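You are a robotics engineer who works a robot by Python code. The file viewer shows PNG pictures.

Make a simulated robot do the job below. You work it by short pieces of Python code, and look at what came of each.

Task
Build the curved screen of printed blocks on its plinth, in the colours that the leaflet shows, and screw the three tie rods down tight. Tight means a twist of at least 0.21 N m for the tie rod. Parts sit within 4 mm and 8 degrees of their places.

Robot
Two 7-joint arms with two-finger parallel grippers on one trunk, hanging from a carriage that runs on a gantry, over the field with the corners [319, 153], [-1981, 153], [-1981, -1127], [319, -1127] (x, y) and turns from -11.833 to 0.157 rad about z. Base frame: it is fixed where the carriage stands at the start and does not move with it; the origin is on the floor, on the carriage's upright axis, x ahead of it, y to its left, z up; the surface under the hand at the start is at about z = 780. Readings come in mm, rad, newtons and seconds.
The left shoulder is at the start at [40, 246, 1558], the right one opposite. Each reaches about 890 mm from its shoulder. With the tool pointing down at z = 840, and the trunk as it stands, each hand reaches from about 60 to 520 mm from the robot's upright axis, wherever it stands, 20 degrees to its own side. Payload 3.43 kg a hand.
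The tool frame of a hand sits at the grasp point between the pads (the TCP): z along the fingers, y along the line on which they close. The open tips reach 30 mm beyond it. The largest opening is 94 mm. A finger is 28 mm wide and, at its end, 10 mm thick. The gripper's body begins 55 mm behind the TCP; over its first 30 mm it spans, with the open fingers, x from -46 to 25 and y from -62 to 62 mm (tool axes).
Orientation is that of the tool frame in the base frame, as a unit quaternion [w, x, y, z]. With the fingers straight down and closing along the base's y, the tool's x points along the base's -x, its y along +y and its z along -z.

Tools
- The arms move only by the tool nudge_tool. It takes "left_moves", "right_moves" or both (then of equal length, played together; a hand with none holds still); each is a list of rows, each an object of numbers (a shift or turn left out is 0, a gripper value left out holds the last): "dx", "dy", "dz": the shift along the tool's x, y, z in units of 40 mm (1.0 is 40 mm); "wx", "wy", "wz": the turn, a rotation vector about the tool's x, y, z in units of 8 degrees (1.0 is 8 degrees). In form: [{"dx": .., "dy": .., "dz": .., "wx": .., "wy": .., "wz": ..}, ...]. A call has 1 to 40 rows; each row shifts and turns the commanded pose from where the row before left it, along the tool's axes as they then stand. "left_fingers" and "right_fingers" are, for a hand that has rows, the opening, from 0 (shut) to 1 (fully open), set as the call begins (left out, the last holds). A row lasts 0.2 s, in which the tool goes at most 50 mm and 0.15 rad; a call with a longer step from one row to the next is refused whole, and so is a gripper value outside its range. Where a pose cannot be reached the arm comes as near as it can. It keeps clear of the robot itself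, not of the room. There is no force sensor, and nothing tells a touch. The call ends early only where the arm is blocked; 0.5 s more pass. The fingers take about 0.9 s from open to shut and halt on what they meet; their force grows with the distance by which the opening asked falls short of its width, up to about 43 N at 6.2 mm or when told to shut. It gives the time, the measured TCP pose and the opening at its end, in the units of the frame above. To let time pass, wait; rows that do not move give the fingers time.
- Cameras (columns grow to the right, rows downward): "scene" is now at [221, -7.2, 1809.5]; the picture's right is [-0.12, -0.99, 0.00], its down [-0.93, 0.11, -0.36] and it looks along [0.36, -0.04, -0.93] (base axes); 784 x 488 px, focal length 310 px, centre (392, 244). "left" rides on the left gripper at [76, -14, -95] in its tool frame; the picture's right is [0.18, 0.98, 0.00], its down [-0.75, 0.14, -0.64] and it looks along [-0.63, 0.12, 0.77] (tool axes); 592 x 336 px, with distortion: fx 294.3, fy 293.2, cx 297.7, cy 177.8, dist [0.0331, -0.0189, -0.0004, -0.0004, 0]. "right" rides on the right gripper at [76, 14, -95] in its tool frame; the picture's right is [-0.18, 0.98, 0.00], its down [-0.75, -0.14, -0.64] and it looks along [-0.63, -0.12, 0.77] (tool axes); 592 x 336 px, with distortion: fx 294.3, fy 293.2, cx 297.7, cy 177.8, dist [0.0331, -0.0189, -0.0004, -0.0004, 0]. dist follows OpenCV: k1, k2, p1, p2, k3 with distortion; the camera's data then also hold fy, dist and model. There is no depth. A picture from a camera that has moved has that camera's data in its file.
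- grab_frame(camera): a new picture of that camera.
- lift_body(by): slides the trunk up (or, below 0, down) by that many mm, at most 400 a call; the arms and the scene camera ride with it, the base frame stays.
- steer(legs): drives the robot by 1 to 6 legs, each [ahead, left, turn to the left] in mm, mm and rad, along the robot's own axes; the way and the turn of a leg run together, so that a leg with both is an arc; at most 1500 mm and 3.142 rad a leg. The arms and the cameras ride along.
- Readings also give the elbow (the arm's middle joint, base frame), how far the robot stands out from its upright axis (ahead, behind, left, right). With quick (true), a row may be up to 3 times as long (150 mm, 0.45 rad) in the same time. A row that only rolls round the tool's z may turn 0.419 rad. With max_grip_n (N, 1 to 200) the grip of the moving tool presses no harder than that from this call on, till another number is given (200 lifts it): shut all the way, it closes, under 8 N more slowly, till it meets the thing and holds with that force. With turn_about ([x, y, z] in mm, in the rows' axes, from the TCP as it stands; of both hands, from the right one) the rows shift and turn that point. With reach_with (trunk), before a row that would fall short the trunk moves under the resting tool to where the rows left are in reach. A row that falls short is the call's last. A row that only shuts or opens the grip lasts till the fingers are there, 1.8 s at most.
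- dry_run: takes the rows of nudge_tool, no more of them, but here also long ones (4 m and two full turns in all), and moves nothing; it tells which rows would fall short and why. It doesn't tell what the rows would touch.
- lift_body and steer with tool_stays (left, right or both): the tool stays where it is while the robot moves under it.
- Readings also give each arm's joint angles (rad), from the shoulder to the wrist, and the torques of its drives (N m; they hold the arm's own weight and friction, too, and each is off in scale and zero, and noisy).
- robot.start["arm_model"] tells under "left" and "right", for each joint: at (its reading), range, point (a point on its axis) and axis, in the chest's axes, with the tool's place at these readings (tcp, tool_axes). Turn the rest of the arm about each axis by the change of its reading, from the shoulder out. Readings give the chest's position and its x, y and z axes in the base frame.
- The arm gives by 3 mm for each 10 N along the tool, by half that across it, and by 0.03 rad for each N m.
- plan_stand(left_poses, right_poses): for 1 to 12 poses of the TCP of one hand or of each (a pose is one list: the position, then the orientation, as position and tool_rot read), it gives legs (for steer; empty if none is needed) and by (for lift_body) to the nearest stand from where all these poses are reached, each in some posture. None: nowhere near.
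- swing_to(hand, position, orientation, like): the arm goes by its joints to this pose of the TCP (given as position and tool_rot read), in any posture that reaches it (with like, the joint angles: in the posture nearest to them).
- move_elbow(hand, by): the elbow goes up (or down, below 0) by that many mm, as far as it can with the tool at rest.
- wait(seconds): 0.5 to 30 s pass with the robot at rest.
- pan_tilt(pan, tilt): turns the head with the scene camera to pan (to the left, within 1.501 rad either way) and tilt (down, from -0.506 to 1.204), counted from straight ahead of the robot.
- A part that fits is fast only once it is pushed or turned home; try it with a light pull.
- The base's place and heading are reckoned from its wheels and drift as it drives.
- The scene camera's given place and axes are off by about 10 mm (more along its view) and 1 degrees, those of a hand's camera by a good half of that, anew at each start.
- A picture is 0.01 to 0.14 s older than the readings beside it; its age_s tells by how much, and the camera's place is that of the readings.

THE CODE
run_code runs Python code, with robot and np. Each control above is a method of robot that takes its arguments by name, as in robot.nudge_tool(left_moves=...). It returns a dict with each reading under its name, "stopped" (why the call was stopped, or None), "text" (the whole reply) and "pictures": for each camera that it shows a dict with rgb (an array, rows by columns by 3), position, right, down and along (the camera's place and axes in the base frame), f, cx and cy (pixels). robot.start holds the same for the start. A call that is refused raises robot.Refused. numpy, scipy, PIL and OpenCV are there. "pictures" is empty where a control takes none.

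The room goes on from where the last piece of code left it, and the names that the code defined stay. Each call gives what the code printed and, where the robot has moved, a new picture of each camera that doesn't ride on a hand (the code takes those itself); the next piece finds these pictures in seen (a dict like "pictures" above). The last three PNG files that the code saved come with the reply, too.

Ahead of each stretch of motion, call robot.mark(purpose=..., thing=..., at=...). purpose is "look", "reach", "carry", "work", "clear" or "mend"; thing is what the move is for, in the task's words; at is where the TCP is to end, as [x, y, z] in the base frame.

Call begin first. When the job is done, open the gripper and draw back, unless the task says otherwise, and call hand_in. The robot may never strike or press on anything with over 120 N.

Request:
begin()

```text
The code runs in /workdir/runs/start0.
clock: 0.0
left_position: [201.2, 491.9, 1069.2]
left_tool_rot: [0.001, 0.0, 1.0, 0.0]
left_width: 93.9
left_joint angles: [-0.288, -0.103, 0.723, 2.023, 0.599, -1.775, -1.311]
left_joint torques: [1.47, 5.05, 0.9, 8.01, -0.04, -0.03, -0.09]
left_elbow: [-32.7, 236.3, 1227.5]
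right_position: [540.8, -125.5, 1062.8]
right_tool_rot: [0.0, -0.001, 1.0, 0.0]
right_width: 93.9
right_joint angles: [0.367, -0.087, -0.215, 1.272, -0.033, -1.649, 0.265]
right_joint torques: [16.61, -3.76, 1.36, 9.14, 0.08, -0.06, 0.1]
right_elbow: [191.3, -207.6, 1254.8]
trunk travel left (down, up): [-711.0, 70.0]
robot x, y, heading: [-2.6, 2.5, -0.002]
stands out: [589.0, 108.0, 554.0, 308.0]
chest position: [0.4, 0.3, 1557.5]
chest axes: [[1.0, 0.0, 0.0], [0.0, 1.0, 0.0], [0.0, 0.0, 1.0]]
head pan, tilt: [-0.117, 1.201]
at 0 s; pictures: scene
```

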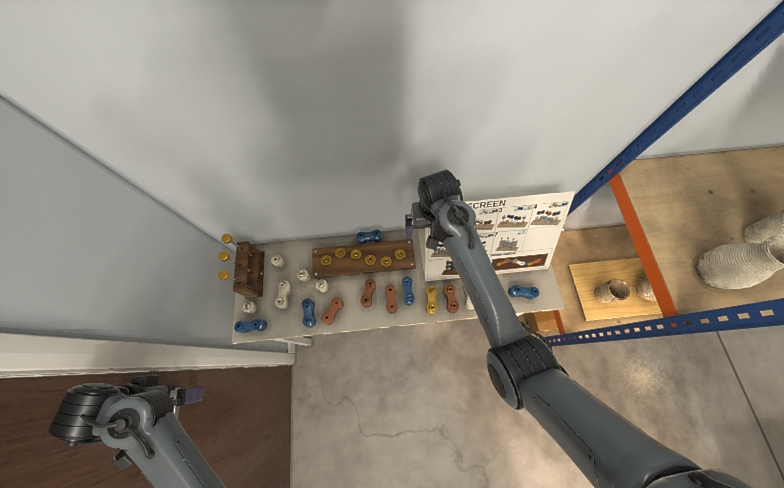

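```python
from PIL import Image
import json
print(robot.start.keys())
print(robot.start['pictures'].keys())
print(robot.start['arm_model'])
def save(p,name,scale=1,box=None):
    im=Image.fromarray(p['rgb'] if isinstance(p,dict) else p)
    if box: im=im.crop(box)
    if scale!=1: im=im.resize((int(im.width*scale),int(im.height*scale)),Image.LANCZOS)
    im.save(name)
r=robot.grab_frame(camera='scene'); s0=r['pictures']['scene']
print({k:v for k,v in s0.items() if k!='rgb'})
save(s0,'a.png',4,(205,170,595,360))
r=robot.grab_frame(camera='right'); r0=r['pictures']['right']; save(r0,'b.png',2.5)
print({k:v for k,v in r0.items() if k!='rgb'})
r=robot.grab_frame(camera='left'); l0=r['pictures']['left']; save(l0,'c.png',2)
```

```text
dict_keys(['stopped', 'text', 'clock', 'left_position', 'left_tool_rot', 'left_width', 'left_joint angles', 'left_joint torques', 'left_elbow', 'right_position', 'right_tool_rot', 'right_width', 'right_joint angles', 'right_joint torques', 'right_elbow', 'trunk travel left (down, up)', 'robot x, y, heading', 'stands out', 'chest position', 'chest axes', 'head pan, tilt', 'pictures', 'arm_model'])
dict_keys(['scene', 'right', 'left'])
{'left': {'at': [-0.28763, -0.10245, 0.72326, 2.02336, 0.59847, -1.775, -1.31057], 'range': [[-1.15192, 2.96706], [-0.40143, 2.56563], [-2.56563, 2.56563], [0.03491, 2.51327], [-1.46608, 1.46608], [-2.00713, 2.00713], [-3.00197, 3.00197]], 'point': [[40.0, 173.2, 0.0], [40.0, 246.2, 0.0], [11.3, 235.8, -96.9], [-33.7, 232.1, -331.8], [180.9, 418.5, -315.0], [200.6, 492.5, -299.2], [200.6, 492.5, -354.2]], 'axis': [[0.0, -1.0, 0.0], [0.9589, 0.0, -0.2837], [0.2822, 0.1022, 0.9539], [0.6564, -0.7457, -0.1143], [-0.0521, -0.1959, 0.9792], [0.9663, -0.2573, 0.0], [0.0, 0.0, 1.0]], 'slides': [False, False, False, False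, False, False, False], 'tcp': [200.6, 492.5, -489.2], 'tool_axes': [[-1.0, -0.0001, 0.0], [-0.0001, 1.0, 0.0], [0.0, 0.0, -1.0]]}, 'right': {'at': [0.36722, -0.08639, -0.2145, 1.27322, -0.03386, -1.65003, 0.26459], 'range': [[-1.15192, 2.96706], [-0.40143, 2.56563], [-2.56563, 2.56563], [0.03491, 2.51327], [-1.46608, 1.46608], [-2.00713, 2.00713], [-3.00197, 3.00197]], 'point': [[40.0, -173.2, 0.0], [40.0, -246.2, 0.0], [76.4, -237.4, -94.5], [189.5, -210.3, -303.5], [466.6, -145.1, -312.3], [541.8, -124.8, -306.1], [541.8, -124.8, -361.1]], 'axis': [[0.0, -1.0, 0.0], [-0.9333, 0.0, -0.3591], [0.3578, 0.0863, -0.9298], [0.2289, -0.9735, -0.0023], [0.0765, 0.0203, -0.9969], [0.2616, -0.9652, 0.0004], [0.0002, -0.0003, -1.0]], 'slides': [False, False, False, False, False, False, False], 'tcp': [541.8, -124.8, -496.1], 'tool_axes': [[-1.0, 0.0, -0.0002], [0.0, 1.0, -0.0003], [0.0002, -0.0003, -1.0]]}}
{'position': array([ 221. ,   -7.2, 1809.5]), 'right': array([-0.1171, -0.9931,  0.    ]), 'down': array([-0.9256,  0.1092, -0.3624]), 'along': array([ 0.3599, -0.0424, -0.932 ]), 'f': 310.2, 'cx': 392.0, 'cy': 244.0, 'age_s': 0.094}
{'position': array([ 466.1, -110.2, 1158.2]), 'right': array([ 0.1841,  0.9829, -0.0025]), 'down': array([ 0.7543, -0.1396,  0.6416]), 'along': array([ 0.6303, -0.1199, -0.7671]), 'f': 294.3, 'cx': 297.7, 'cy': 177.8, 'fy': 293.2, 'dist': array([ 0.0331, -0.0189, -0.0004, -0.0004,  0.    ]), 'model': 'radial', 'age_s': 0.111}
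at 0 s; pictures: a.png, b.png, c.png
```

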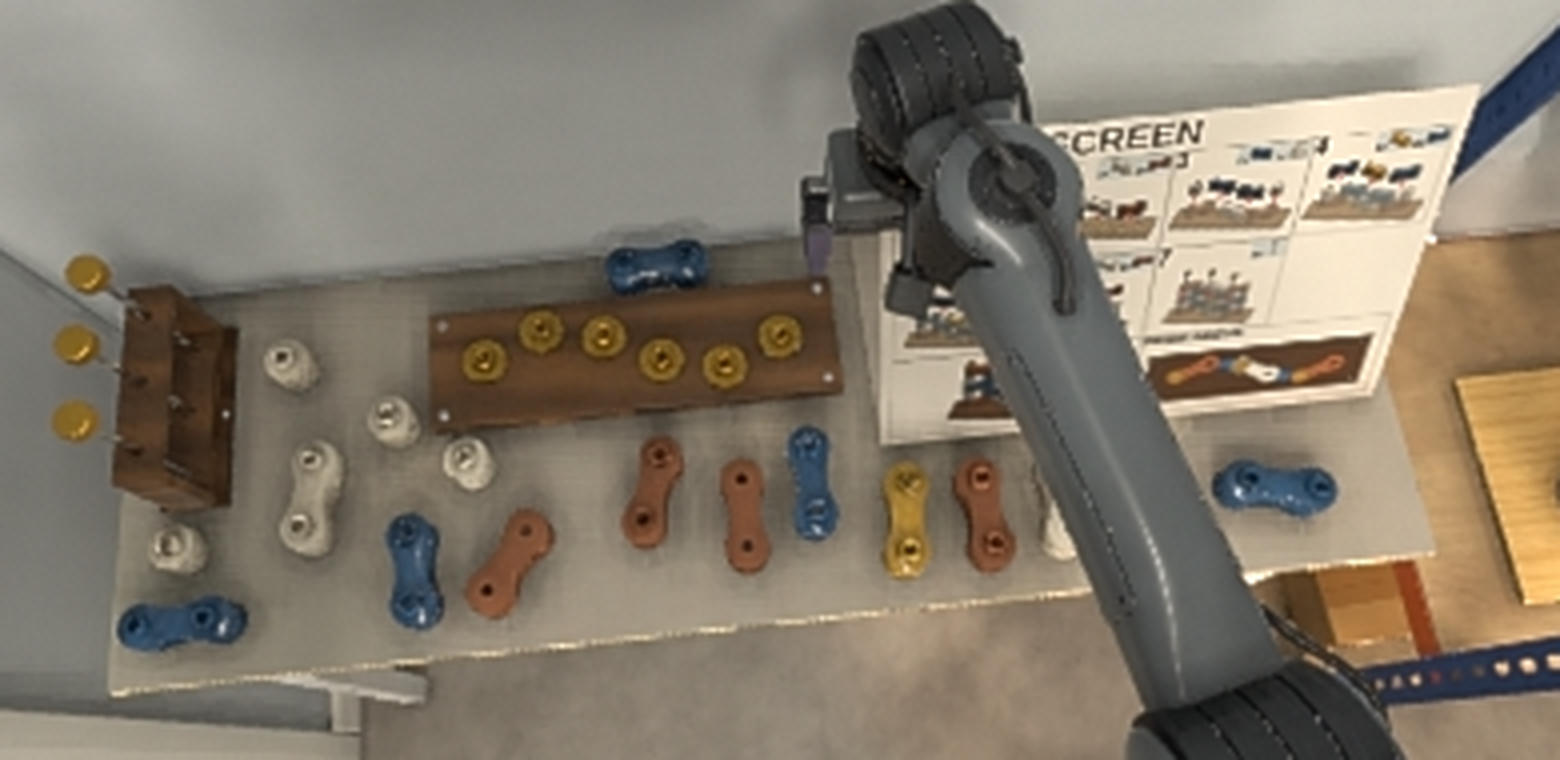

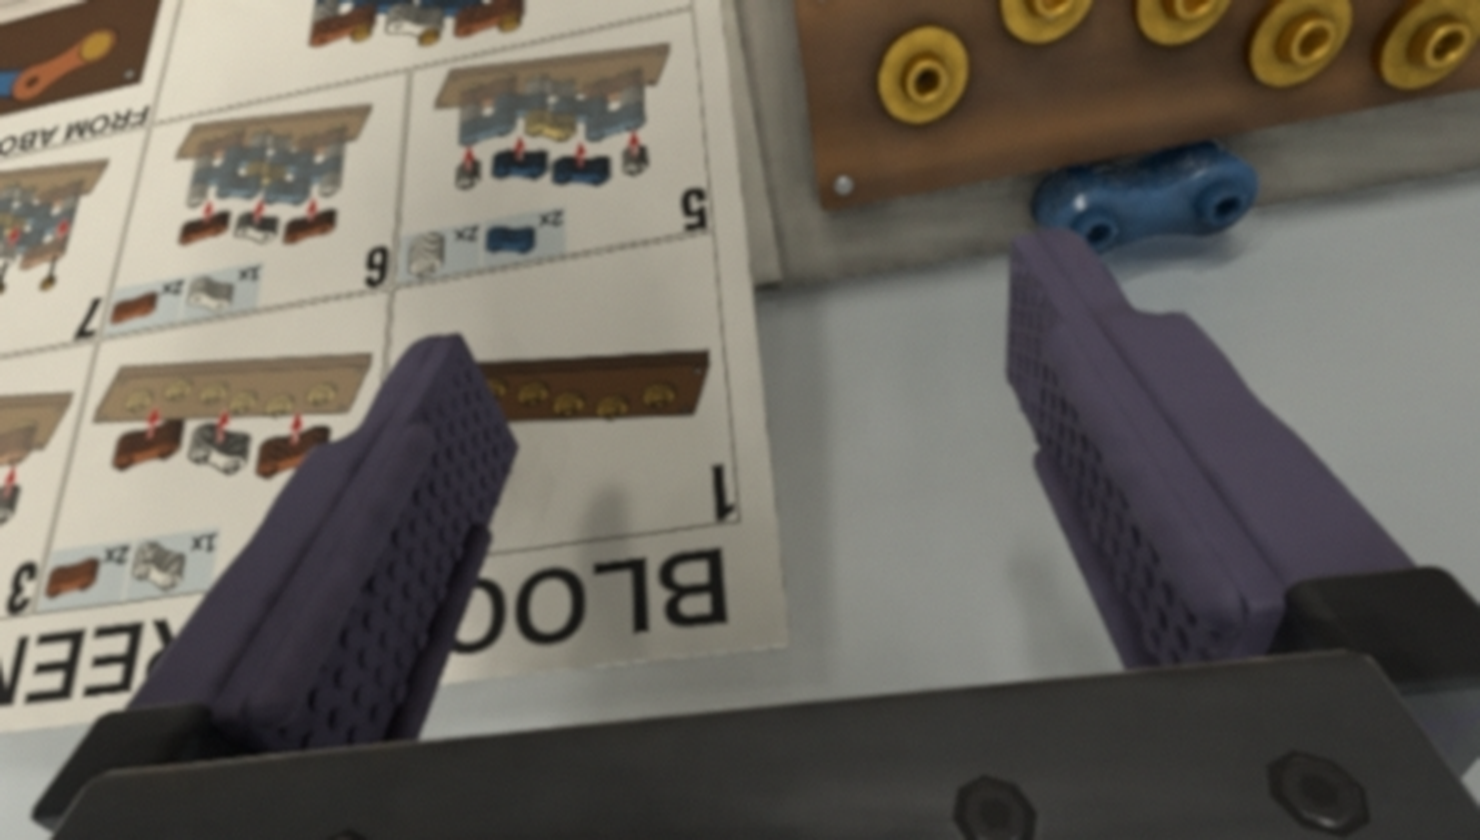

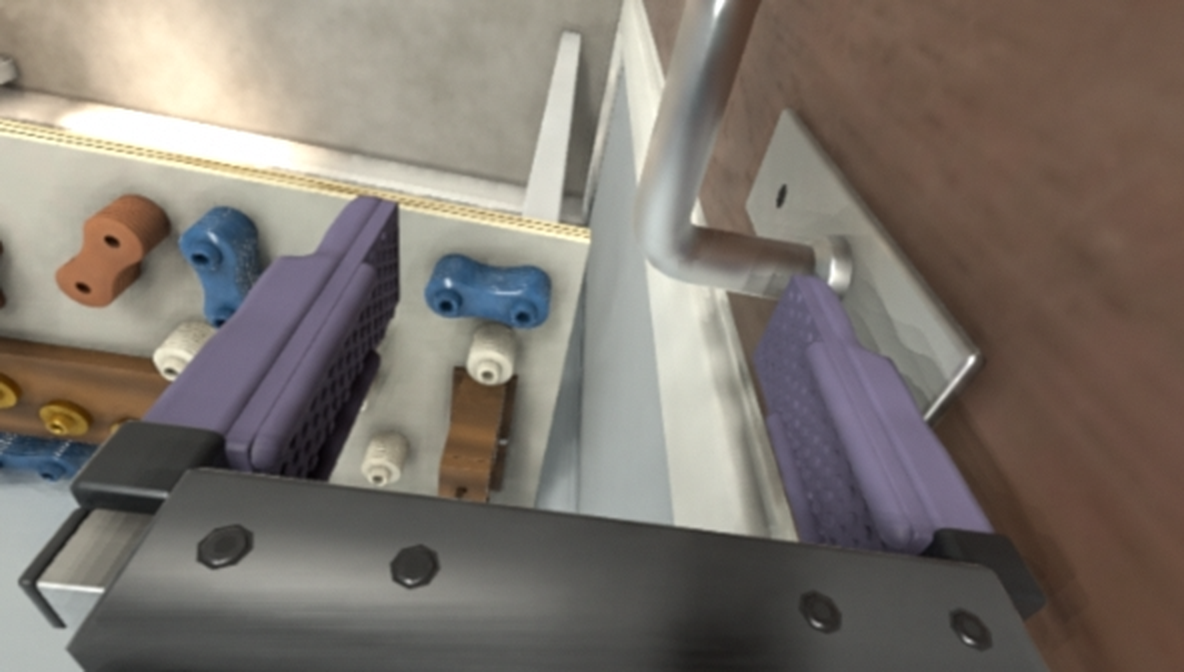

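```python
import cv2
def ray(p,u,v):
    if 'dist' in p:
        K=np.array([[p['f'],0,p['cx']],[0,p['fy'],p['cy']],[0,0,1.]])
        x,y=cv2.undistortPoints(np.array([[[u,v]]],float),K,np.array(p['dist'],float))[0,0]
    else:
        x=(u-p['cx'])/p['f']; y=(v-p['cy'])/p['f']
    d=np.array(p['right'])*x+np.array(p['down'])*y+np.array(p['along'])
    return d/np.linalg.norm(d)
def onz(p,u,v,z):
    d=ray(p,u,v); o=np.array(p['position'],float)
    return o+d*(z-o[2])/d[2]
def proj(p,X):
    X=np.atleast_2d(np.array(X,float))-np.array(p['position'])
    c=np.stack([X@np.array(p['right']),X@np.array(p['down']),X@np.array(p['along'])],1)
    x=c[:,0]/c[:,2]; y=c[:,1]/c[:,2]
    if 'dist' in p:
        k1,k2,p1,p2,k3=p['dist']; r2=x*x+y*y; g=1+k1*r2+k2*r2*r2+k3*r2**3
        x,y=x*g+2*p1*x*y+p2*(r2+2*x*x), y*g+p1*(r2+2*y*y)+2*p2*x*y
        return np.stack([p['f']*x+p['cx'],p['fy']*y+p['cy']],1)
    return np.stack([p['f']*x+p['cx'],p['f']*y+p['cy']],1)
def tri(obs):
    A=np.zeros((3,3)); b=np.zeros(3)
    for p,u,v in obs:
        d=ray(p,u,v); M=np.eye(3)-np.outer(d,d); A+=M; b+=M@np.array(p['position'])
    X=np.linalg.solve(A,b)
    return X,[np.round(proj(p,X)[0]-[u,v],1) for p,u,v in obs]
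np.set_printoptions(precision=2,suppress=True,linewidth=160)
def A(u,v): return (205+(u+.5)/4-.5,170+(v+.5)/4-.5)
for n,(u,v,z) in dict(tableFL=(110,695,780),tableFR=(1435,553,780),tableBL=(200,298,780),tableB=(800,238,780),plFL=(437,432,795),plFR=(843,392,795),plBL=(431,317,795),plBR=(829,279,795),
   s1=(485,360,805),s2=(541,329,805),s3=(604,336,805),s4=(661,358,805),s5=(726,366,805),s6=(780,335,805),leafFL=(882,443,780),leafFR=(1371,396,780),leafTR=(1480,85,980),rod1=(87,273,950),rod2=(76,344,950),rod3=(74,420,950)).items():
    print(n,onz(s0,*A(u,v),z))
# triangulate
print('s6',tri([(s0,*A(780,335)),(r0,927/2.5,79/2.5)]))
print('s4',tri([(s0,*A(661,358)),(r0,1190/2.5,0/2.5)]))
print('s3',tri([(s0,*A(604,336)),(r0,1312/2.5,42/2.5)]))
print('screw',tri([(s0,*A(817,289)),(r0,844/2.5,185/2.5)]))
print('leaf corner',onz(r0,785/2.5,645/2.5,1000),onz(r0,785/2.5,645/2.5,950))
save(np.ascontiguousarray(r0['rgb'][::-1,::-1]),'b.png',2.5)
save(s0,'a.png',2)
save(s0,'c.png',8,(420,180,590,290))
```

```text
tableFL [342.53 488.27 780.  ]
tableFR [ 327.99 -588.69  780.  ]
tableBL [675.35 431.76 780.  ]
tableB [ 670.7  -106.32  780.  ]
plFL [522.92 222.12 795.  ]
plFR [ 517.63 -122.35  795.  ]
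plBL [627.16 224.58 795.  ]
plBR [ 621.94 -125.07  795.  ]
s1 [578.55 177.58 805.  ]
s2 [601.03 128.61 805.  ]
s3 [588.31  75.27 805.  ]
s4 [562.78  28.51 805.  ]
s5 [549.17 -25.73 805.  ]
s6 [571.52 -74.86 805.  ]
leafFL [ 473.34 -150.5   780.  ]
leafFR [ 465.06 -576.36  780.  ]
leafTR [ 649.59 -622.96  980.  ]
rod1 [630.56 444.17 950.  ]
rod2 [574.38 447.96 950.  ]
rod3 [516.09 444.88 950.  ]
s6 (array([533.69, -67.38, 914.61]), [array([-0.1, -0.1]), array([-0.2, -0.5])])
s4 (array([538.29,  25.87, 874.34]), [array([0.1, 0.3]), array([0.2, 1.1])])
s3 (array([560.55,  69.35, 874.45]), [array([0.1, 0.7]), array([-0. ,  2.8])])
screw (array([551.53, -97.09, 947.93]), [array([0.1, 0.9]), array([0.4, 4.1])])
leaf corner [ 692.24 -137.9  1000.  ] [ 763.71 -146.65  950.  ]
at 0 s; pictures: b.png, a.png, c.png
```

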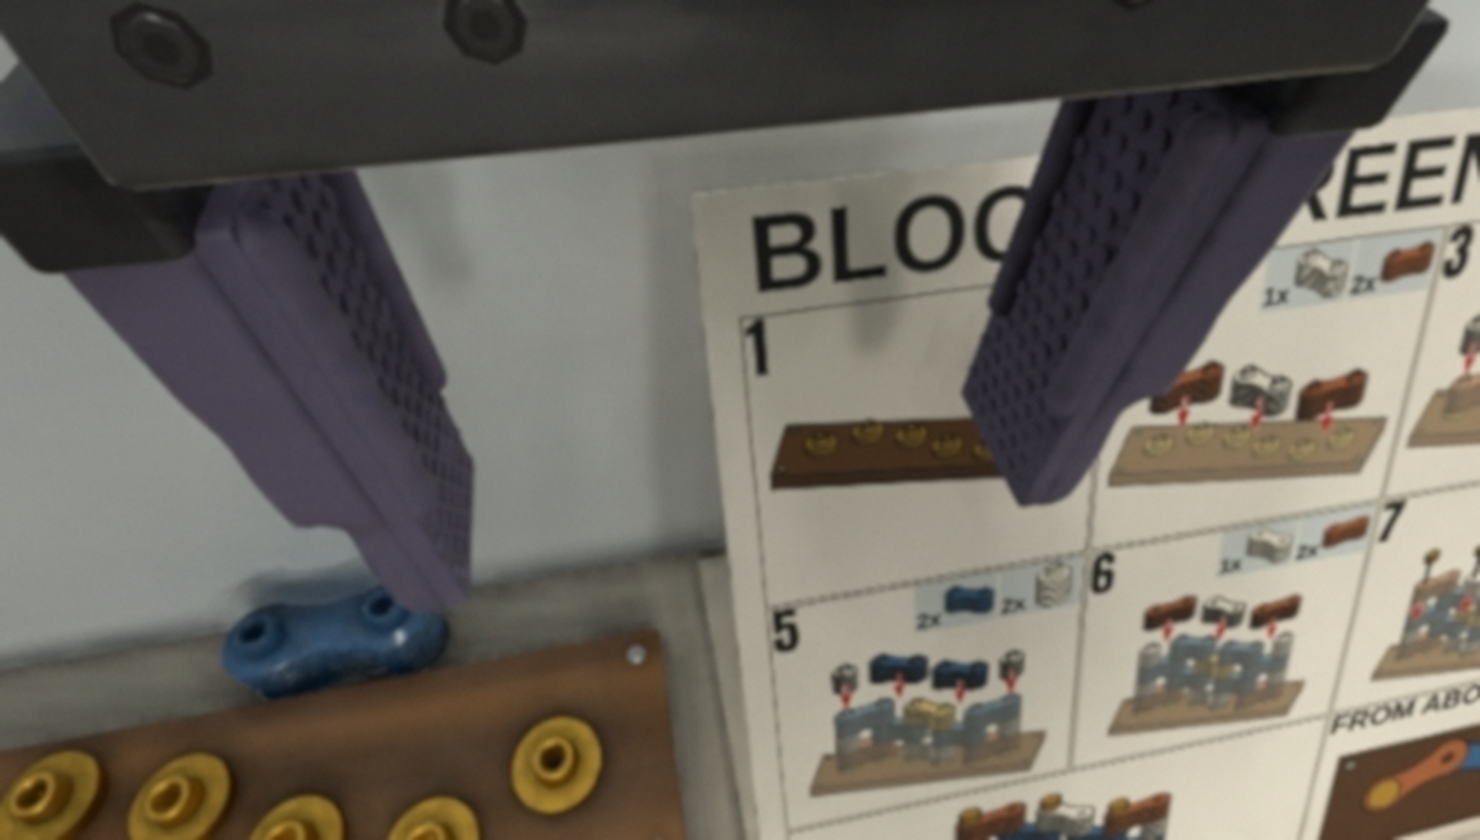

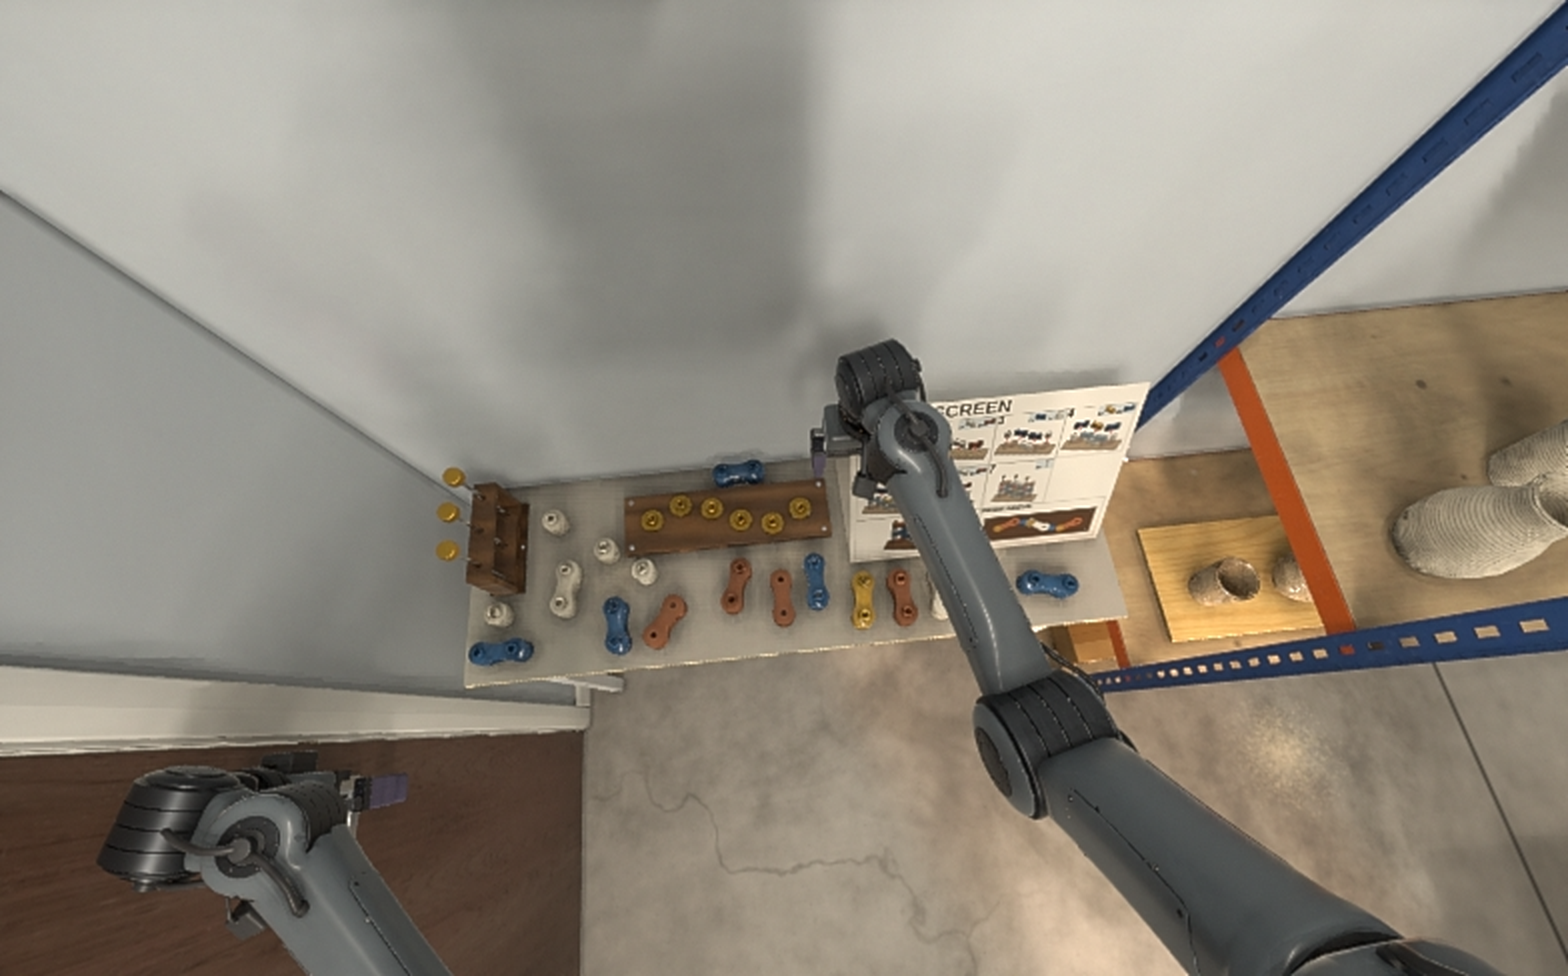

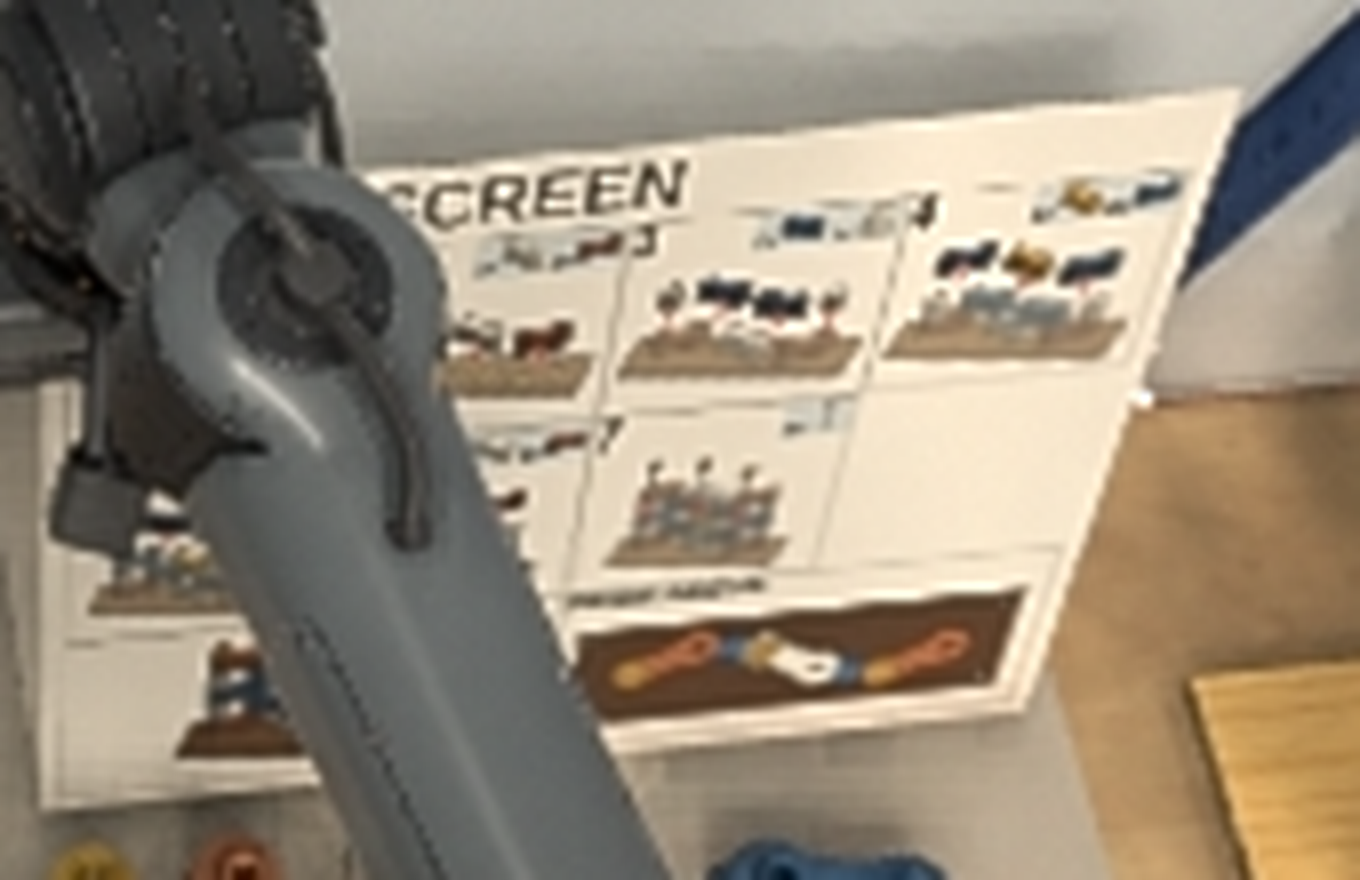

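```python
def B(u,v): return ((u+.5)/2-.5,(v+.5)/2-.5)
for n,(u,v,z) in dict(door1=(584,735,0),door2=(582,970,0),frame=(590,700,0),frame2=(590,728,0)).items(): print(n,onz(s0,*B(u,v),z))
for z in (800,1000,1200): print('corner',z,onz(s0,*B(300,393),z), 'post front',onz(s0,*B(1300,655),z),'post back',onz(s0,*B(1250,320),z))
def ony(p,u,v,y):
    d=ray(p,u,v); o=np.array(p['position'],float); return o+d*(y-o[1])/d[1]
def onx(p,u,v,x):
    d=ray(p,u,v); o=np.array(p['position'],float); return o+d*(x-o[0])/d[0]
print({k:v for k,v in l0.items() if k!='rgb'})
for y in (540,560,580,600): print('rose',y,ony(l0,*B(835,265),y),ony(l0,*B(980,358),y))
print('table corner by left cam',onz(l0,*B(590,232),780), onz(l0,*B(536,505),780))
print('floor corner left cam',onz(l0,*B(586,220),0))
print('blue',tri([(s0,*A(135,625)),(l0,*B(524,318))]),tri([(s0,*A(205,612)),(l0,*B(447,305))]))
print('single',tri([(s0,*A(170,543)),(l0,*B(490,373))]),tri([(s0,*A(281,356)),(l0,*B(380,478))]))
print('cap',tri([(s0,*A(487,591)),(l0,*B(112,241))]),tri([(s0,*A(527,530)),(l0,*B(83,290))]))
save(s0,'a.png',10,(205,220,335,355))
save(s0,'b.png',8,(30,355,230,488))
save(s0,'c.png',10,(390,160,500,280))
```

```text
door1 [271.42 534.2    0.  ]
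door2 [-256.63  539.41   -0.  ]
frame [359.97 517.66   0.  ]
frame2 [287.33 517.97   0.  ]
corner 800 [905.16 818.12 800.  ] post front [ 234.92 -829.38  800.  ] post back [ 854.9  -996.88  800.  ]
corner 1000 [ 769.62  654.61 1000.  ] post front [ 232.16 -666.49 1000.  ] post back [ 729.31 -800.8  1000.  ]
corner 1200 [ 634.07  491.1  1200.  ] post front [ 229.4 -503.6 1200. ] post back [ 603.73 -604.73 1200.  ]
{'position': array([ 123.1,  476.6, 1164.3]), 'right': array([-0.18,  0.98,  0.  ]), 'down': array([0.75, 0.14, 0.64]), 'along': array([ 0.63,  0.12, -0.77]), 'f': 294.3, 'cx': 297.7, 'cy': 177.8, 'fy': 293.2, 'dist': array([ 0.03, -0.02, -0.  , -0.  ,  0.  ]), 'model': 'radial', 'age_s': 0.101}
rose 540 [ 179.76  540.   1053.31] [ 166.45  540.   1100.14]
rose 560 [ 197.64  560.   1018.3 ] [ 180.13  560.   1079.9 ]
rose 580 [215.51 580.   983.29] [ 193.8   580.   1059.66]
rose 600 [233.39 600.   948.27] [ 207.48  600.   1039.42]
table corner by left cam [325.6  510.28 780.  ] [659.8  511.37 780.  ]
floor corner left cam [709.91 565.05   0.  ]
blue (array([395.19, 468.57, 796.14]), [array([-1.3, -0.8]), array([-1.8, -2.5])]) (array([397.5 , 411.76, 794.39]), [array([-0.5, -0.4]), array([-0.7, -1. ])])
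single (array([458.7 , 446.1 , 793.76]), [array([-1.5, -0.9]), array([-2. , -2.5])]) (array([605.7, 354.2, 803.9]), [array([-1. , -0.6]), array([-1.3, -1.6])])
cap (array([385.92, 185.4 , 796.55]), [array([-0.,  0.]), array([0., 0.])]) (array([431.99, 151.47, 797.22]), [array([-0.2, -0.3]), array([-0.5, -0.7])])
at 0 s; pictures: a.png, b.png, c.png
```

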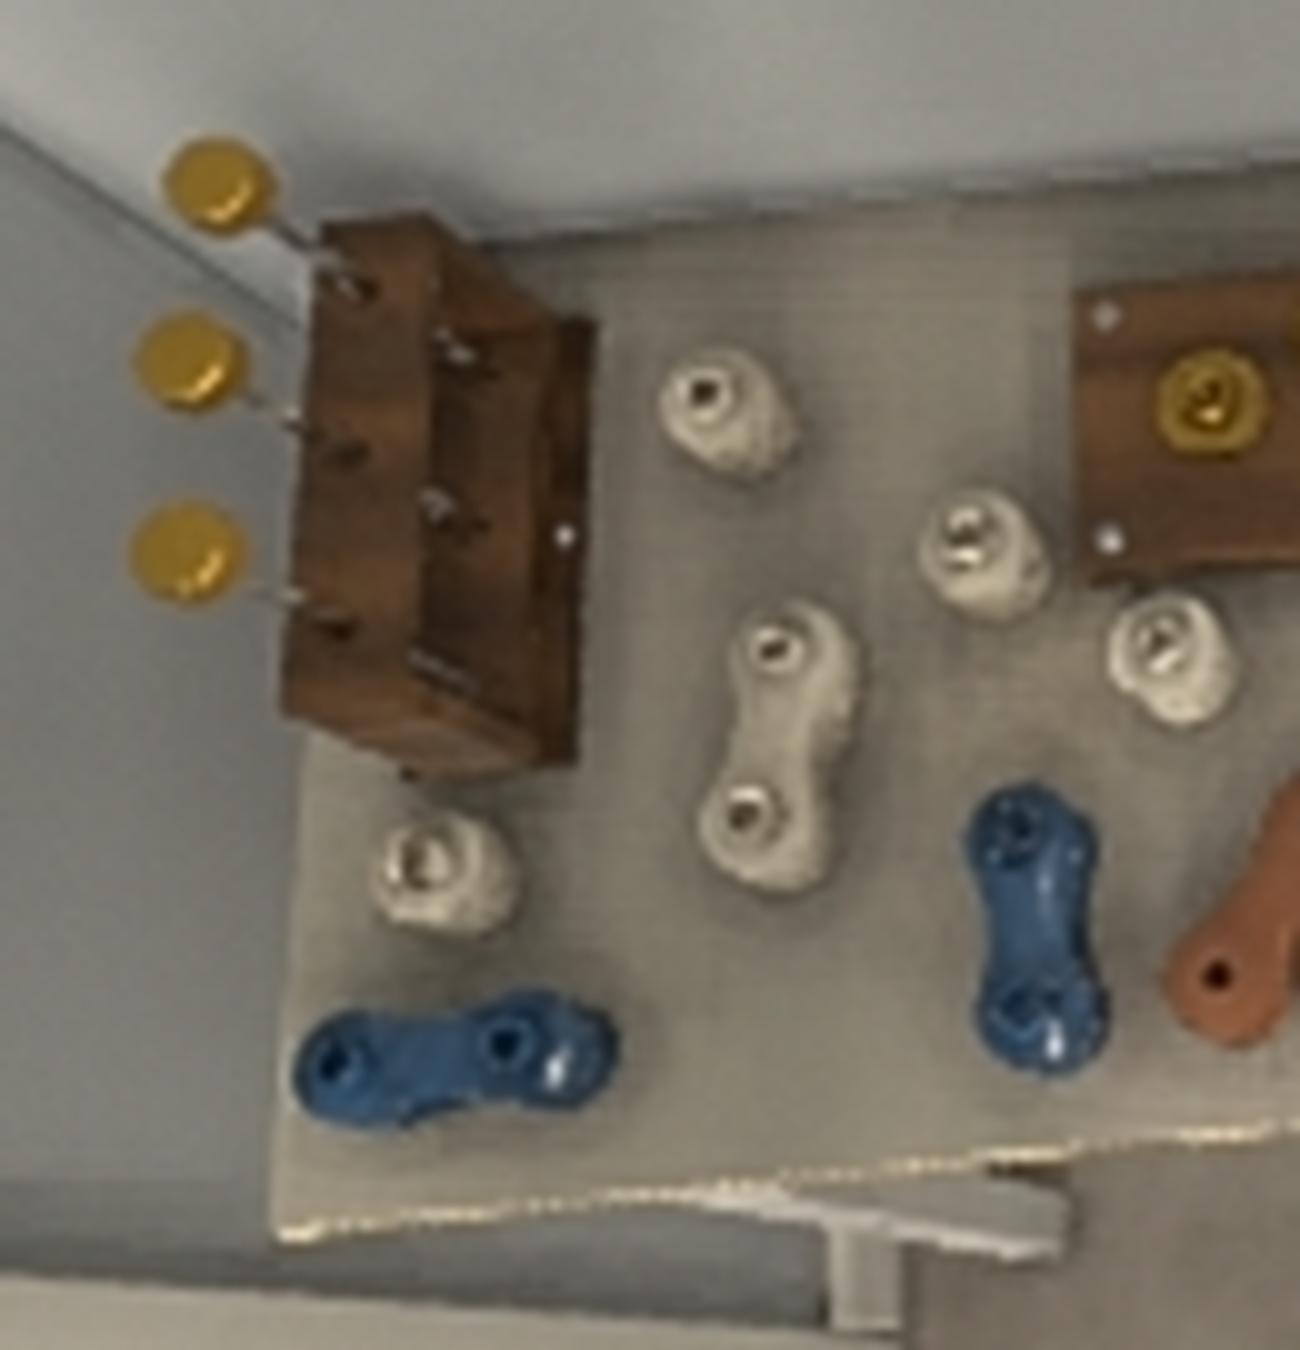

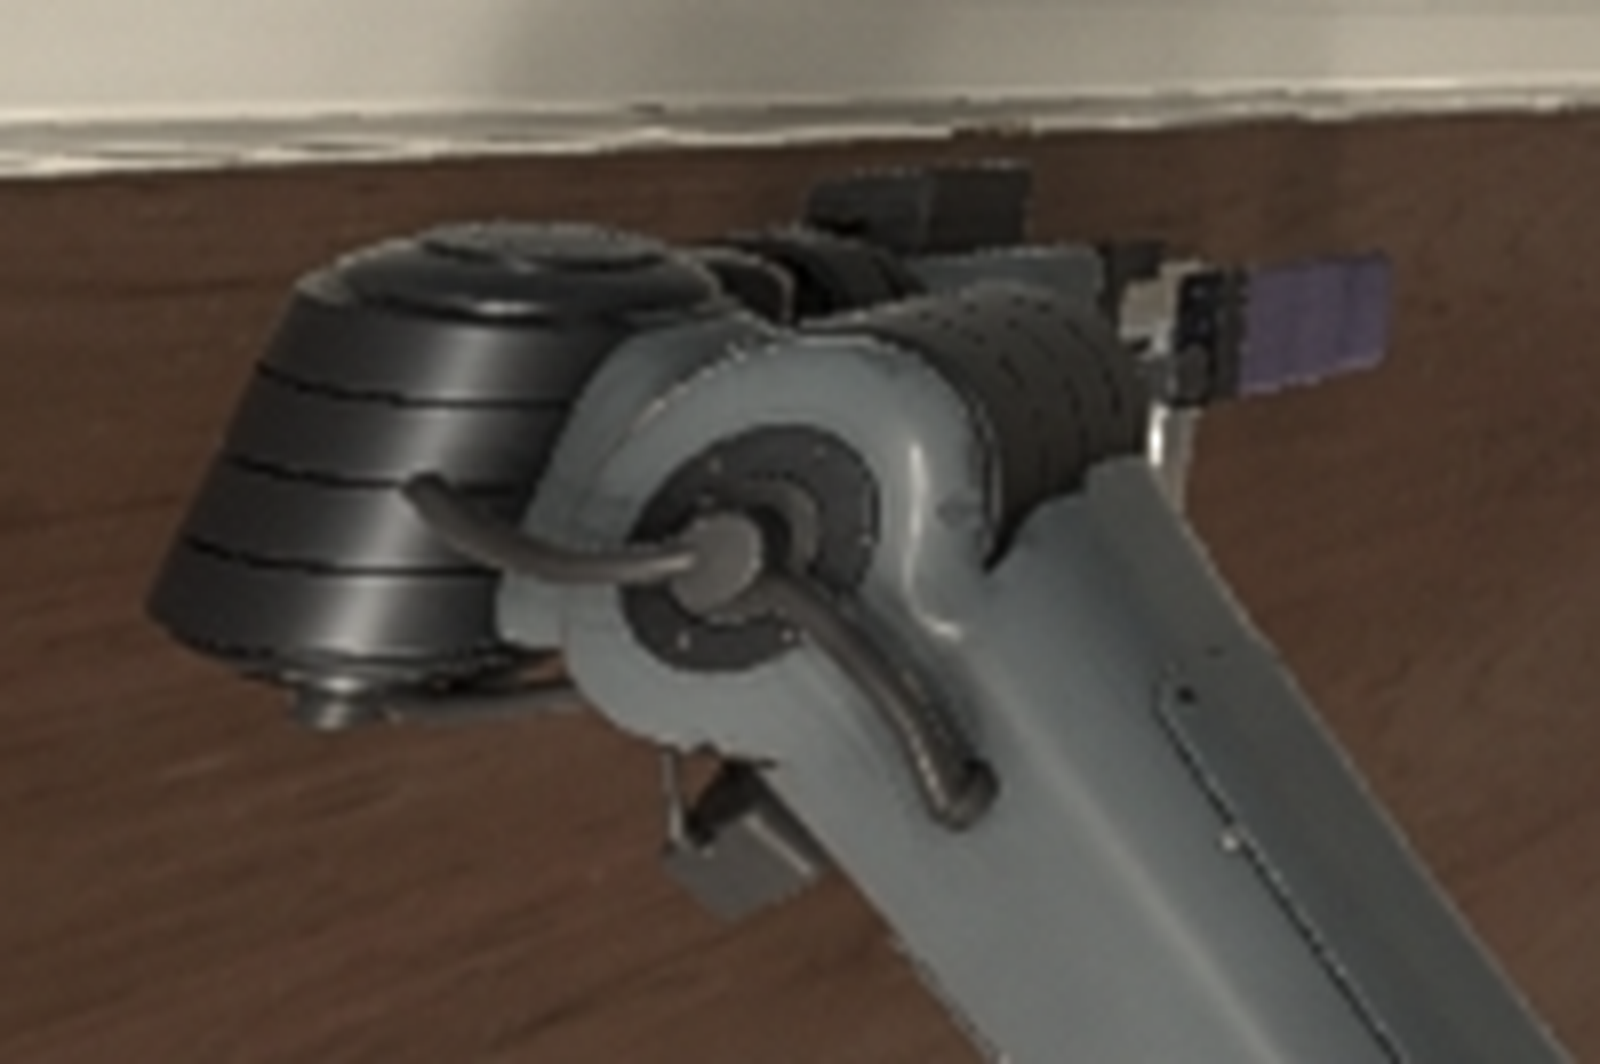

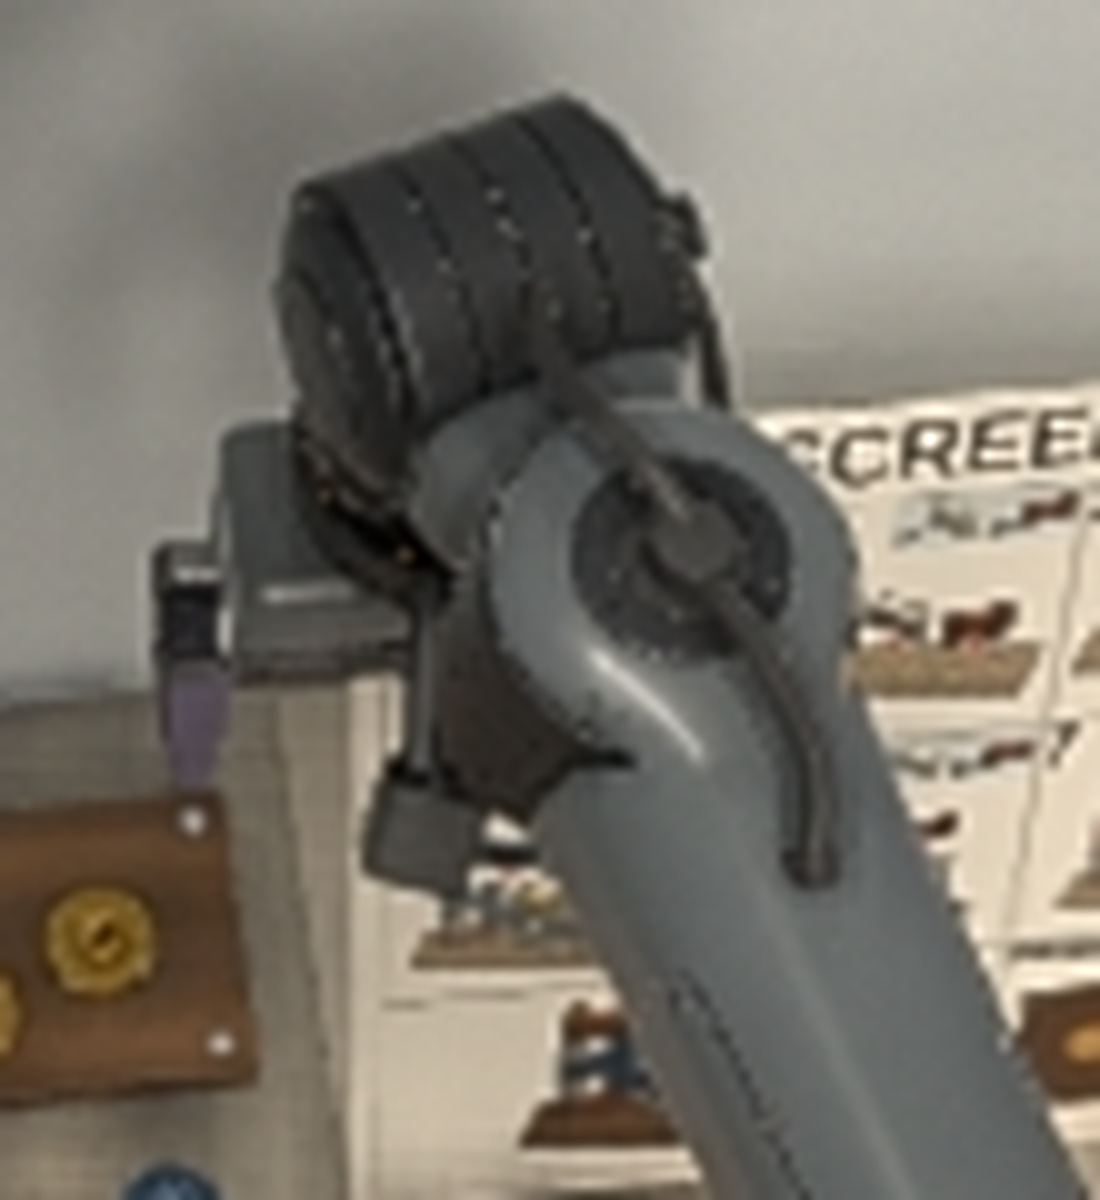

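```python
from scipy.spatial.transform import Rotation as Rot
from scipy.optimize import least_squares
AM=robot.start['arm_model']
def q2R(q): return Rot.from_quat([q[1],q[2],q[3],q[0]]).as_matrix()
def R2q(R):
    q=Rot.from_matrix(R).as_quat(); return [float(q[3]),float(q[0]),float(q[1]),float(q[2])]
def rv(v): return Rot.from_rotvec(np.array(v,float)).as_matrix()
R0=np.diag([-1.,1,-1])
def Rdown(yaw): return rv([0,0,np.radians(yaw)])@R0
def fk(h,q):
    m=AM[h]; R=np.eye(3); t=np.zeros(3); pts=[]
    for i in range(7):
        p=np.array(m['point'][i]); a=np.array(m['axis'][i]); a=a/np.linalg.norm(a)
        pts.append(R@p+t)
        Ri=rv(a*(q[i]-m['at'][i])); t=t+R@(p-Ri@p); R=R@Ri
    return R@np.array(m['tcp'])+t, R@np.array(m['tool_axes']).T, np.array(pts)
def ik(h,P,Rt,chest,q0=None,w=0.5):
    m=AM[h]; rg=np.array(m['range']); 
    if q0 is None: q0=np.array([0.4,0.1,0,1.3,0,-1.6,0])
    q0=np.clip(q0,rg[:,0]+1e-3,rg[:,1]-1e-3)
    def f(q):
        p,R,_=fk(h,q); return np.r_[p+chest-P,200*Rot.from_matrix(R@Rt.T).as_rotvec(),w*(q-q0)]
    s=least_squares(f,q0,bounds=(rg[:,0],rg[:,1]))
    return s.x,np.linalg.norm(s.fun[:6]),fk(h,s.x)[2]+chest
poses={'right':[((400,-480,815),-90),((400,-225,815),0),((400,-225,980),0),((450,40,815),0),((575,52,830),-90),((590,153,830),-70),((560,-50,830),-70),((560,-50,1000),-70),((650,30,815),0)],
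'left':[((395,440,815),-90),((605,350,815),0),((410,235,815),0),((410,235,980),0),((590,153,830),90),((555,0,860),90),((571,-75,860),90),((650,30,815),0),((630,430,1000),0),((510,430,1150),0),((549,-25,1170),0),((549,-25,960),0),((578,178,1170),0)]}
for chest in ([0,0,1330],[100,0,1410],[80,0,1380],[130,0,1440]):
    print(chest)
    for h in poses:
        for P,y in poses[h]:
            q,e,pts=ik(h,np.array(P,float),Rdown(y),np.array(chest,float))
            print('  ',h,P,y,'err %.1f'%e,q,pts[3].round())
```

```text
9] [ 244. -178. 1067.]
   right (650, 30, 815) 0 err 32.0 [ 0.97 -0.36 -0.24  0.18 -0.   -1.09  0.43] [ 317. -121. 1178.]
   left (395, 440, 815) -90 err 0.0 [ 0.14 -0.03  0.76  1.58 -0.91 -1.72 -1.42] [111. 257. 997.]
   left (605, 350, 815) 0 err 0.0 [ 0.59  0.11  0.15  0.88 -0.08 -1.48 -0.11] [ 254.  289. 1069.]
   left (410, 235, 815) 0 err 0.0 [-0.07  0.01 -0.04  1.77  0.02 -1.7   0.02] [ 48. 247. 990.]
   left (410, 235, 980) 0 err 27.7 [-0.02  0.   -0.03  2.14 -0.   -2.01  0.03] [ 65. 245. 991.]
   left (590, 153, 830) 90 err 0.0 [ 0.59 -0.18 -0.17  0.91  0.8  -1.5   1.02] [ 251.  181. 1072.]
   left (555, 0, 860) 90 err 0.0 [ 0.61 -0.36 -0.42  0.86  0.95 -1.54  1.16] [ 242.  116. 1090.]
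   left (571, -75, 860) 90 err 0.0 [ 0.72 -0.4  -0.4   0.67  0.17 -1.47  1.96] [ 263.  103. 1117.]
   left (650, 30, 815) 0 err 16.5 [ 0.98 -0.29 -0.19  0.18 -0.   -1.13  0.34] [ 326.  145. 1175.]
   left (630, 430, 1000) 0 err 0.0 [ 0.77  0.21  0.24  1.07 -0.08 -1.87 -0.24] [ 292.  324. 1115.]
   left (510, 430, 1150) 0 err 88.4 [ 0.47  0.18  0.33  1.88 -0.   -2.01 -0.37] [ 217.  315. 1048.]
   left (549, -25, 1170) 0 err 68.8 [ 0.74 -0.35 -0.35  1.47 -0.   -2.01  0.49] [ 274.  121. 1117.]
   left (549, -25, 960) 0 err 0.0 [ 0.57 -0.26 -0.46  1.25  0.14 -1.87  0.39] [ 238.  144. 1073.]
   left (578, 178, 1170) 0 err 84.1 [ 0.66 -0.08 -0.1   1.69 -0.   -2.01  0.13] [ 271.  217. 1082.]
[100, 0, 1410]
   right (400, -480, 815) -90 err 0.0 [-0.04 -0.09  0.68  1.57  0.49 -1.47  0.4 ] [ 152. -234. 1070.]
   right (400, -225, 815) 0 err 0.0 [-0.37  0.03 -0.08  1.81  0.03 -1.44  0.05] [  47. -253. 1083.]
   right (400, -225, 980) 0 err 0.0 [-0.36  0.05 -0.1   2.26  0.05 -1.9   0.07] [  50. -261. 1082.]
   right (450, 40, 815) 0 err 0.0 [ 0.06 -0.11 -0.76  1.34  0.33 -1.45  0.44] [ 182. -188. 1077.]
   right (575, 52, 830) -90 err 0.0 [ 0.39 -0.4  -0.44  0.81  0.63 -1.28  1.53] [ 282. -102. 1137.]
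   right (590, 153, 830) -70 err 20.7 [ 0.66 -0.4  -0.71  0.46 -0.37 -1.11  2.35] [ 345.  -95. 1185.]
   right (560, -50, 830) -70 err 0.0 [ 0.23 -0.26 -0.39  1.12  0.86 -1.38  0.82] [ 244. -147. 1101.]
   right (560, -50, 1000) -70 err 0.0 [ 0.32  0.01 -0.65  1.66  0.54 -1.96  1.34] [ 271. -230. 1096.]
   right (650, 30, 815) 0 err 3.6 [ 0.8  -0.37 -0.34  0.18 -0.   -1.04  0.5 ] [ 385. -114. 1215.]
   left (395, 440, 815) -90 err 0.0 [-0.24  0.54  0.21  1.52 -1.26 -0.97 -0.46] [ 101.  425. 1123.]
   left (605, 350, 815) 0 err 0.0 [ 0.28  0.08  0.21  1.12 -0.11 -1.41 -0.12] [ 261.  279. 1094.]
   left (410, 235, 815) 0 err 0.0 [-0.34  0.01 -0.04  1.79  0.01 -1.45  0.03] [  56.  249. 1080.]
   left (410, 235, 980) 0 err 0.0 [-0.33  0.03 -0.06  2.24  0.04 -1.91  0.03] [  60.  256. 1080.]
   left (590, 153, 830) 90 err 0.0 [ 0.28 -0.21 -0.15  1.13  0.91 -1.37  0.88] [ 262.  170. 1102.]
   left (555, 0, 860) 90 err 0.0 [ 0.3  -0.4  -0.4   1.03  1.19 -1.32  0.91] [ 259.  103. 1126.]
   left (571, -75, 860) 90 err 0.0 [ 0.39 -0.4  -0.54  0.88  0.66 -1.38  1.57] [ 281.   99. 1137.]
   left (650, 30, 815) 0 err 0.0 [ 0.58 -0.26 -0.29  0.6   0.14 -1.23  0.25] [ 343.  150. 1155.]
   left (630, 430, 1000) 0 err 0.0 [ 0.41  0.13  0.36  1.44 -0.08 -1.87 -0.3 ] [ 299.  302. 1115.]
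   left (510, 430, 1150) 0 err 69.3 [ 0.12  0.06  0.46  2.17 -0.   -2.01 -0.46] [ 208.  280. 1078.]
   left (549, -25, 1170) 0 err 64.8 [ 0.34 -0.22 -0.55  1.88 -0.   -2.01  0.59] [ 275.  157. 1111.]
   left (549, -25, 960) 0 err 0.0 [ 0.27 -0.15 -0.62  1.5   0.17 -1.81  0.47] [ 254.  178. 1097.]
   left (578, 178, 1170) 0 err 74.7 [ 0.24 -0.04 -0.15  2.09 -0.   -2.01  0.15] [ 250.  229. 1089.]
[80, 0, 1380]
   right (400, -480, 815) -90 err 0.0 [-0.04 -0.03  0.59  1.61  0.54 -1.56  0.44] [ 132. -252. 1040.]
   right (400, -225, 815) 0 err 0.0 [-0.33  0.03 -0.08  1.86  0.03 -1.54  0.05] [  41. -252. 1049.]
   right (400, -225, 980) 0 err 0.3 [-0.27  0.02 -0.07  2.28  0.   -2.01  0.08] [  60. -251. 1045.]
   right (450, 40, 815) 0 err 0.0 [ 0.1  -0.11 -0.75  1.39  0.29 -1.53  0.46] [ 176. -189. 1049.]
   right (575, 52, 830) -90 err 0.0 [ 0.44 -0.4  -0.45  0.83  0.67 -1.36  1.49] [ 276. -101. 1115.]
   right (590, 153, 830) -70 err 20.3 [ 0.71 -0.4  -0.67  0.48 -0.43 -1.16  2.37] [ 336.  -96. 1165.]
   right (560, -50, 830) -70 err 0.0 [ 0.29 -0.22 -0.45  1.16  0.84 -1.49  0.88] [ 241. -159. 1074.]
   right (560, -50, 1000) -70 err 0.0 [ 0.36 -0.05 -0.55  1.65  0.35 -2.01  1.44] [ 263. -214. 1073.]
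   right (650, 30, 815) 0 err 2.2 [ 0.86 -0.38 -0.31  0.18  0.   -1.09  0.48] [ 375. -113. 1199.]
   left (395, 440, 815) -90 err 0.0 [-0.03  0.01  0.81  1.58 -1.3  -1.54 -1.08] [ 131.  272. 1041.]
   left (605, 350, 815) 0 err 0.0 [ 0.32  0.08  0.2   1.15 -0.1  -1.48 -0.12] [ 256.  279. 1070.]
   left (410, 235, 815) 0 err 0.0 [-0.3   0.01 -0.04  1.84  0.02 -1.54  0.02] [  50.  249. 1047.]
   left (410, 235, 980) 0 err 1.1 [-0.24  0.01 -0.04  2.25  0.   -2.01  0.04] [  69.  248. 1044.]
   left (590, 153, 830) 90 err 0.0 [ 0.33 -0.16 -0.23  1.15  0.91 -1.47  0.93] [ 258.  184. 1075.]
   left (555, 0, 860) 90 err 0.0 [ 0.37 -0.32 -0.54  1.06  1.17 -1.5   1.02] [ 260.  124. 1095.]
   left (571, -75, 860) 90 err 0.0 [ 0.45 -0.4  -0.55  0.89  0.69 -1.45  1.55] [ 276.   99. 1116.]
   left (650, 30, 815) 0 err 0.0 [ 0.62 -0.26 -0.28  0.63  0.14 -1.29  0.25] [ 334.  151. 1133.]
   left (630, 430, 1000) 0 err 0.0 [ 0.48  0.15  0.33  1.41 -0.08 -1.91 -0.29] [ 301.  308. 1099.]
   left (510, 430, 1150) 0 err 81.5 [ 0.19  0.09  0.43  2.15 -0.   -2.01 -0.44] [ 211.  289. 1055.]
   left (549, -25, 1170) 0 err 74.1 [ 0.42 -0.25 -0.51  1.84 -0.   -2.01  0.56] [ 276.  147. 1094.]
   left (549, -25, 960) 0 err 0.0 [ 0.33 -0.18 -0.58  1.49  0.15 -1.86  0.46] [ 253.  170. 1076.]
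   left (578, 178, 1170) 0 err 85.2 [ 0.33 -0.05 -0.14  2.04 -0.   -2.01  0.15] [ 258.  226. 1070.]
[130, 0, 1440]
   right (400, -480, 815) -90 err 0.0 [-0.04 -0.15  0.79  1.53  0.41 -1.38  0.37] [ 178. -217. 1101.]
   right (400, -225, 815) 0 err 0.0 [-0.43  0.03 -0.08  1.77  0.03 -1.34  0.06] [  57. -254. 1119.]
   right (400, -225, 980) 0 err 0.0 [-0.48  0.06 -0.1   2.26  0.05 -1.78  0.07] [  43. -265. 1125.]
   right (450, 40, 815) 0 err 0.0 [ 0.   -0.11 -0.78  1.3   0.38 -1.36  0.41] [ 192. -188. 1106.]
   right (575, 52, 830) -90 err 0.0 [ 0.31 -0.4  -0.44  0.82  0.63 -1.21  1.52] [ 291. -102. 1157.]
   right (590, 153, 830) -70 err 18.7 [ 0.6  -0.4  -0.76  0.45 -0.33 -1.06  2.35] [ 361.  -94. 1203.]
   right (560, -50, 830) -70 err 0.0 [ 0.15 -0.3  -0.33  1.12  0.86 -1.27  0.77] [ 249. -137. 1127.]
   right (560, -50, 1000) -70 err 0.0 [ 0.23  0.04 -0.69  1.7   0.57 -1.91  1.34] [ 272. -240. 1116.]
   right (650, 30, 815) 0 err 1.1 [ 0.74 -0.37 -0.38  0.18  0.   -0.99  0.52] [ 402. -113. 1229.]
   left (395, 440, 815) -90 err 0.0 [-0.33  0.55  0.17  1.51 -1.08 -0.91 -0.58] [ 105.  427. 1159.]
   left (605, 350, 815) 0 err 0.0 [ 0.2   0.07  0.22  1.13 -0.12 -1.35 -0.11] [ 268.  278. 1116.]
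   left (410, 235, 815) 0 err 0.0 [-0.4   0.02 -0.04  1.75  0.01 -1.35  0.04] [  65.  250. 1116.]
   left (410, 235, 980) 0 err 0.0 [-0.45  0.04 -0.06  2.24  0.04 -1.79  0.03] [  51.  257. 1121.]
   left (590, 153, 830) 90 err 0.0 [ 0.21 -0.25 -0.08  1.14  0.88 -1.27  0.84] [ 268.  159. 1126.]
   left (555, 0, 860) 90 err 0.0 [ 0.2  -0.4  -0.39  1.07  1.1  -1.25  0.97] [ 259.  103. 1145.]
   left (571, -75, 860) 90 err 0.0 [ 0.31 -0.4  -0.55  0.89  0.68 -1.31  1.56] [ 288.   99. 1157.]
   left (650, 30, 815) 0 err 0.0 [ 0.5  -0.25 -0.32  0.64  0.16 -1.19  0.25] [ 351.  152. 1168.]
   left (630, 430, 1000) 0 err 0.0 [ 0.31  0.11  0.39  1.5  -0.09 -1.83 -0.32] [ 300.  294. 1129.]
   left (510, 430, 1150) 0 err 56.8 [ 0.03  0.02  0.5   2.22 -0.   -2.01 -0.5 ] [ 209.  267. 1103.]
   left (549, -25, 1170) 0 err 56.2 [ 0.25 -0.17 -0.6   1.94 -0.   -2.01  0.62] [ 276.  170. 1126.]
   left (549, -25, 960) 0 err 0.0 [ 0.2  -0.11 -0.67  1.52  0.19 -1.75  0.49] [ 259.  189. 1117.]
   left (578, 178, 1170) 0 err 64.3 [ 0.13 -0.02 -0.16  2.15 -0.   -2.01  0.17] [ 244.  234. 1108.]
at 0 s; pictures: none, as the robot has not moved
```

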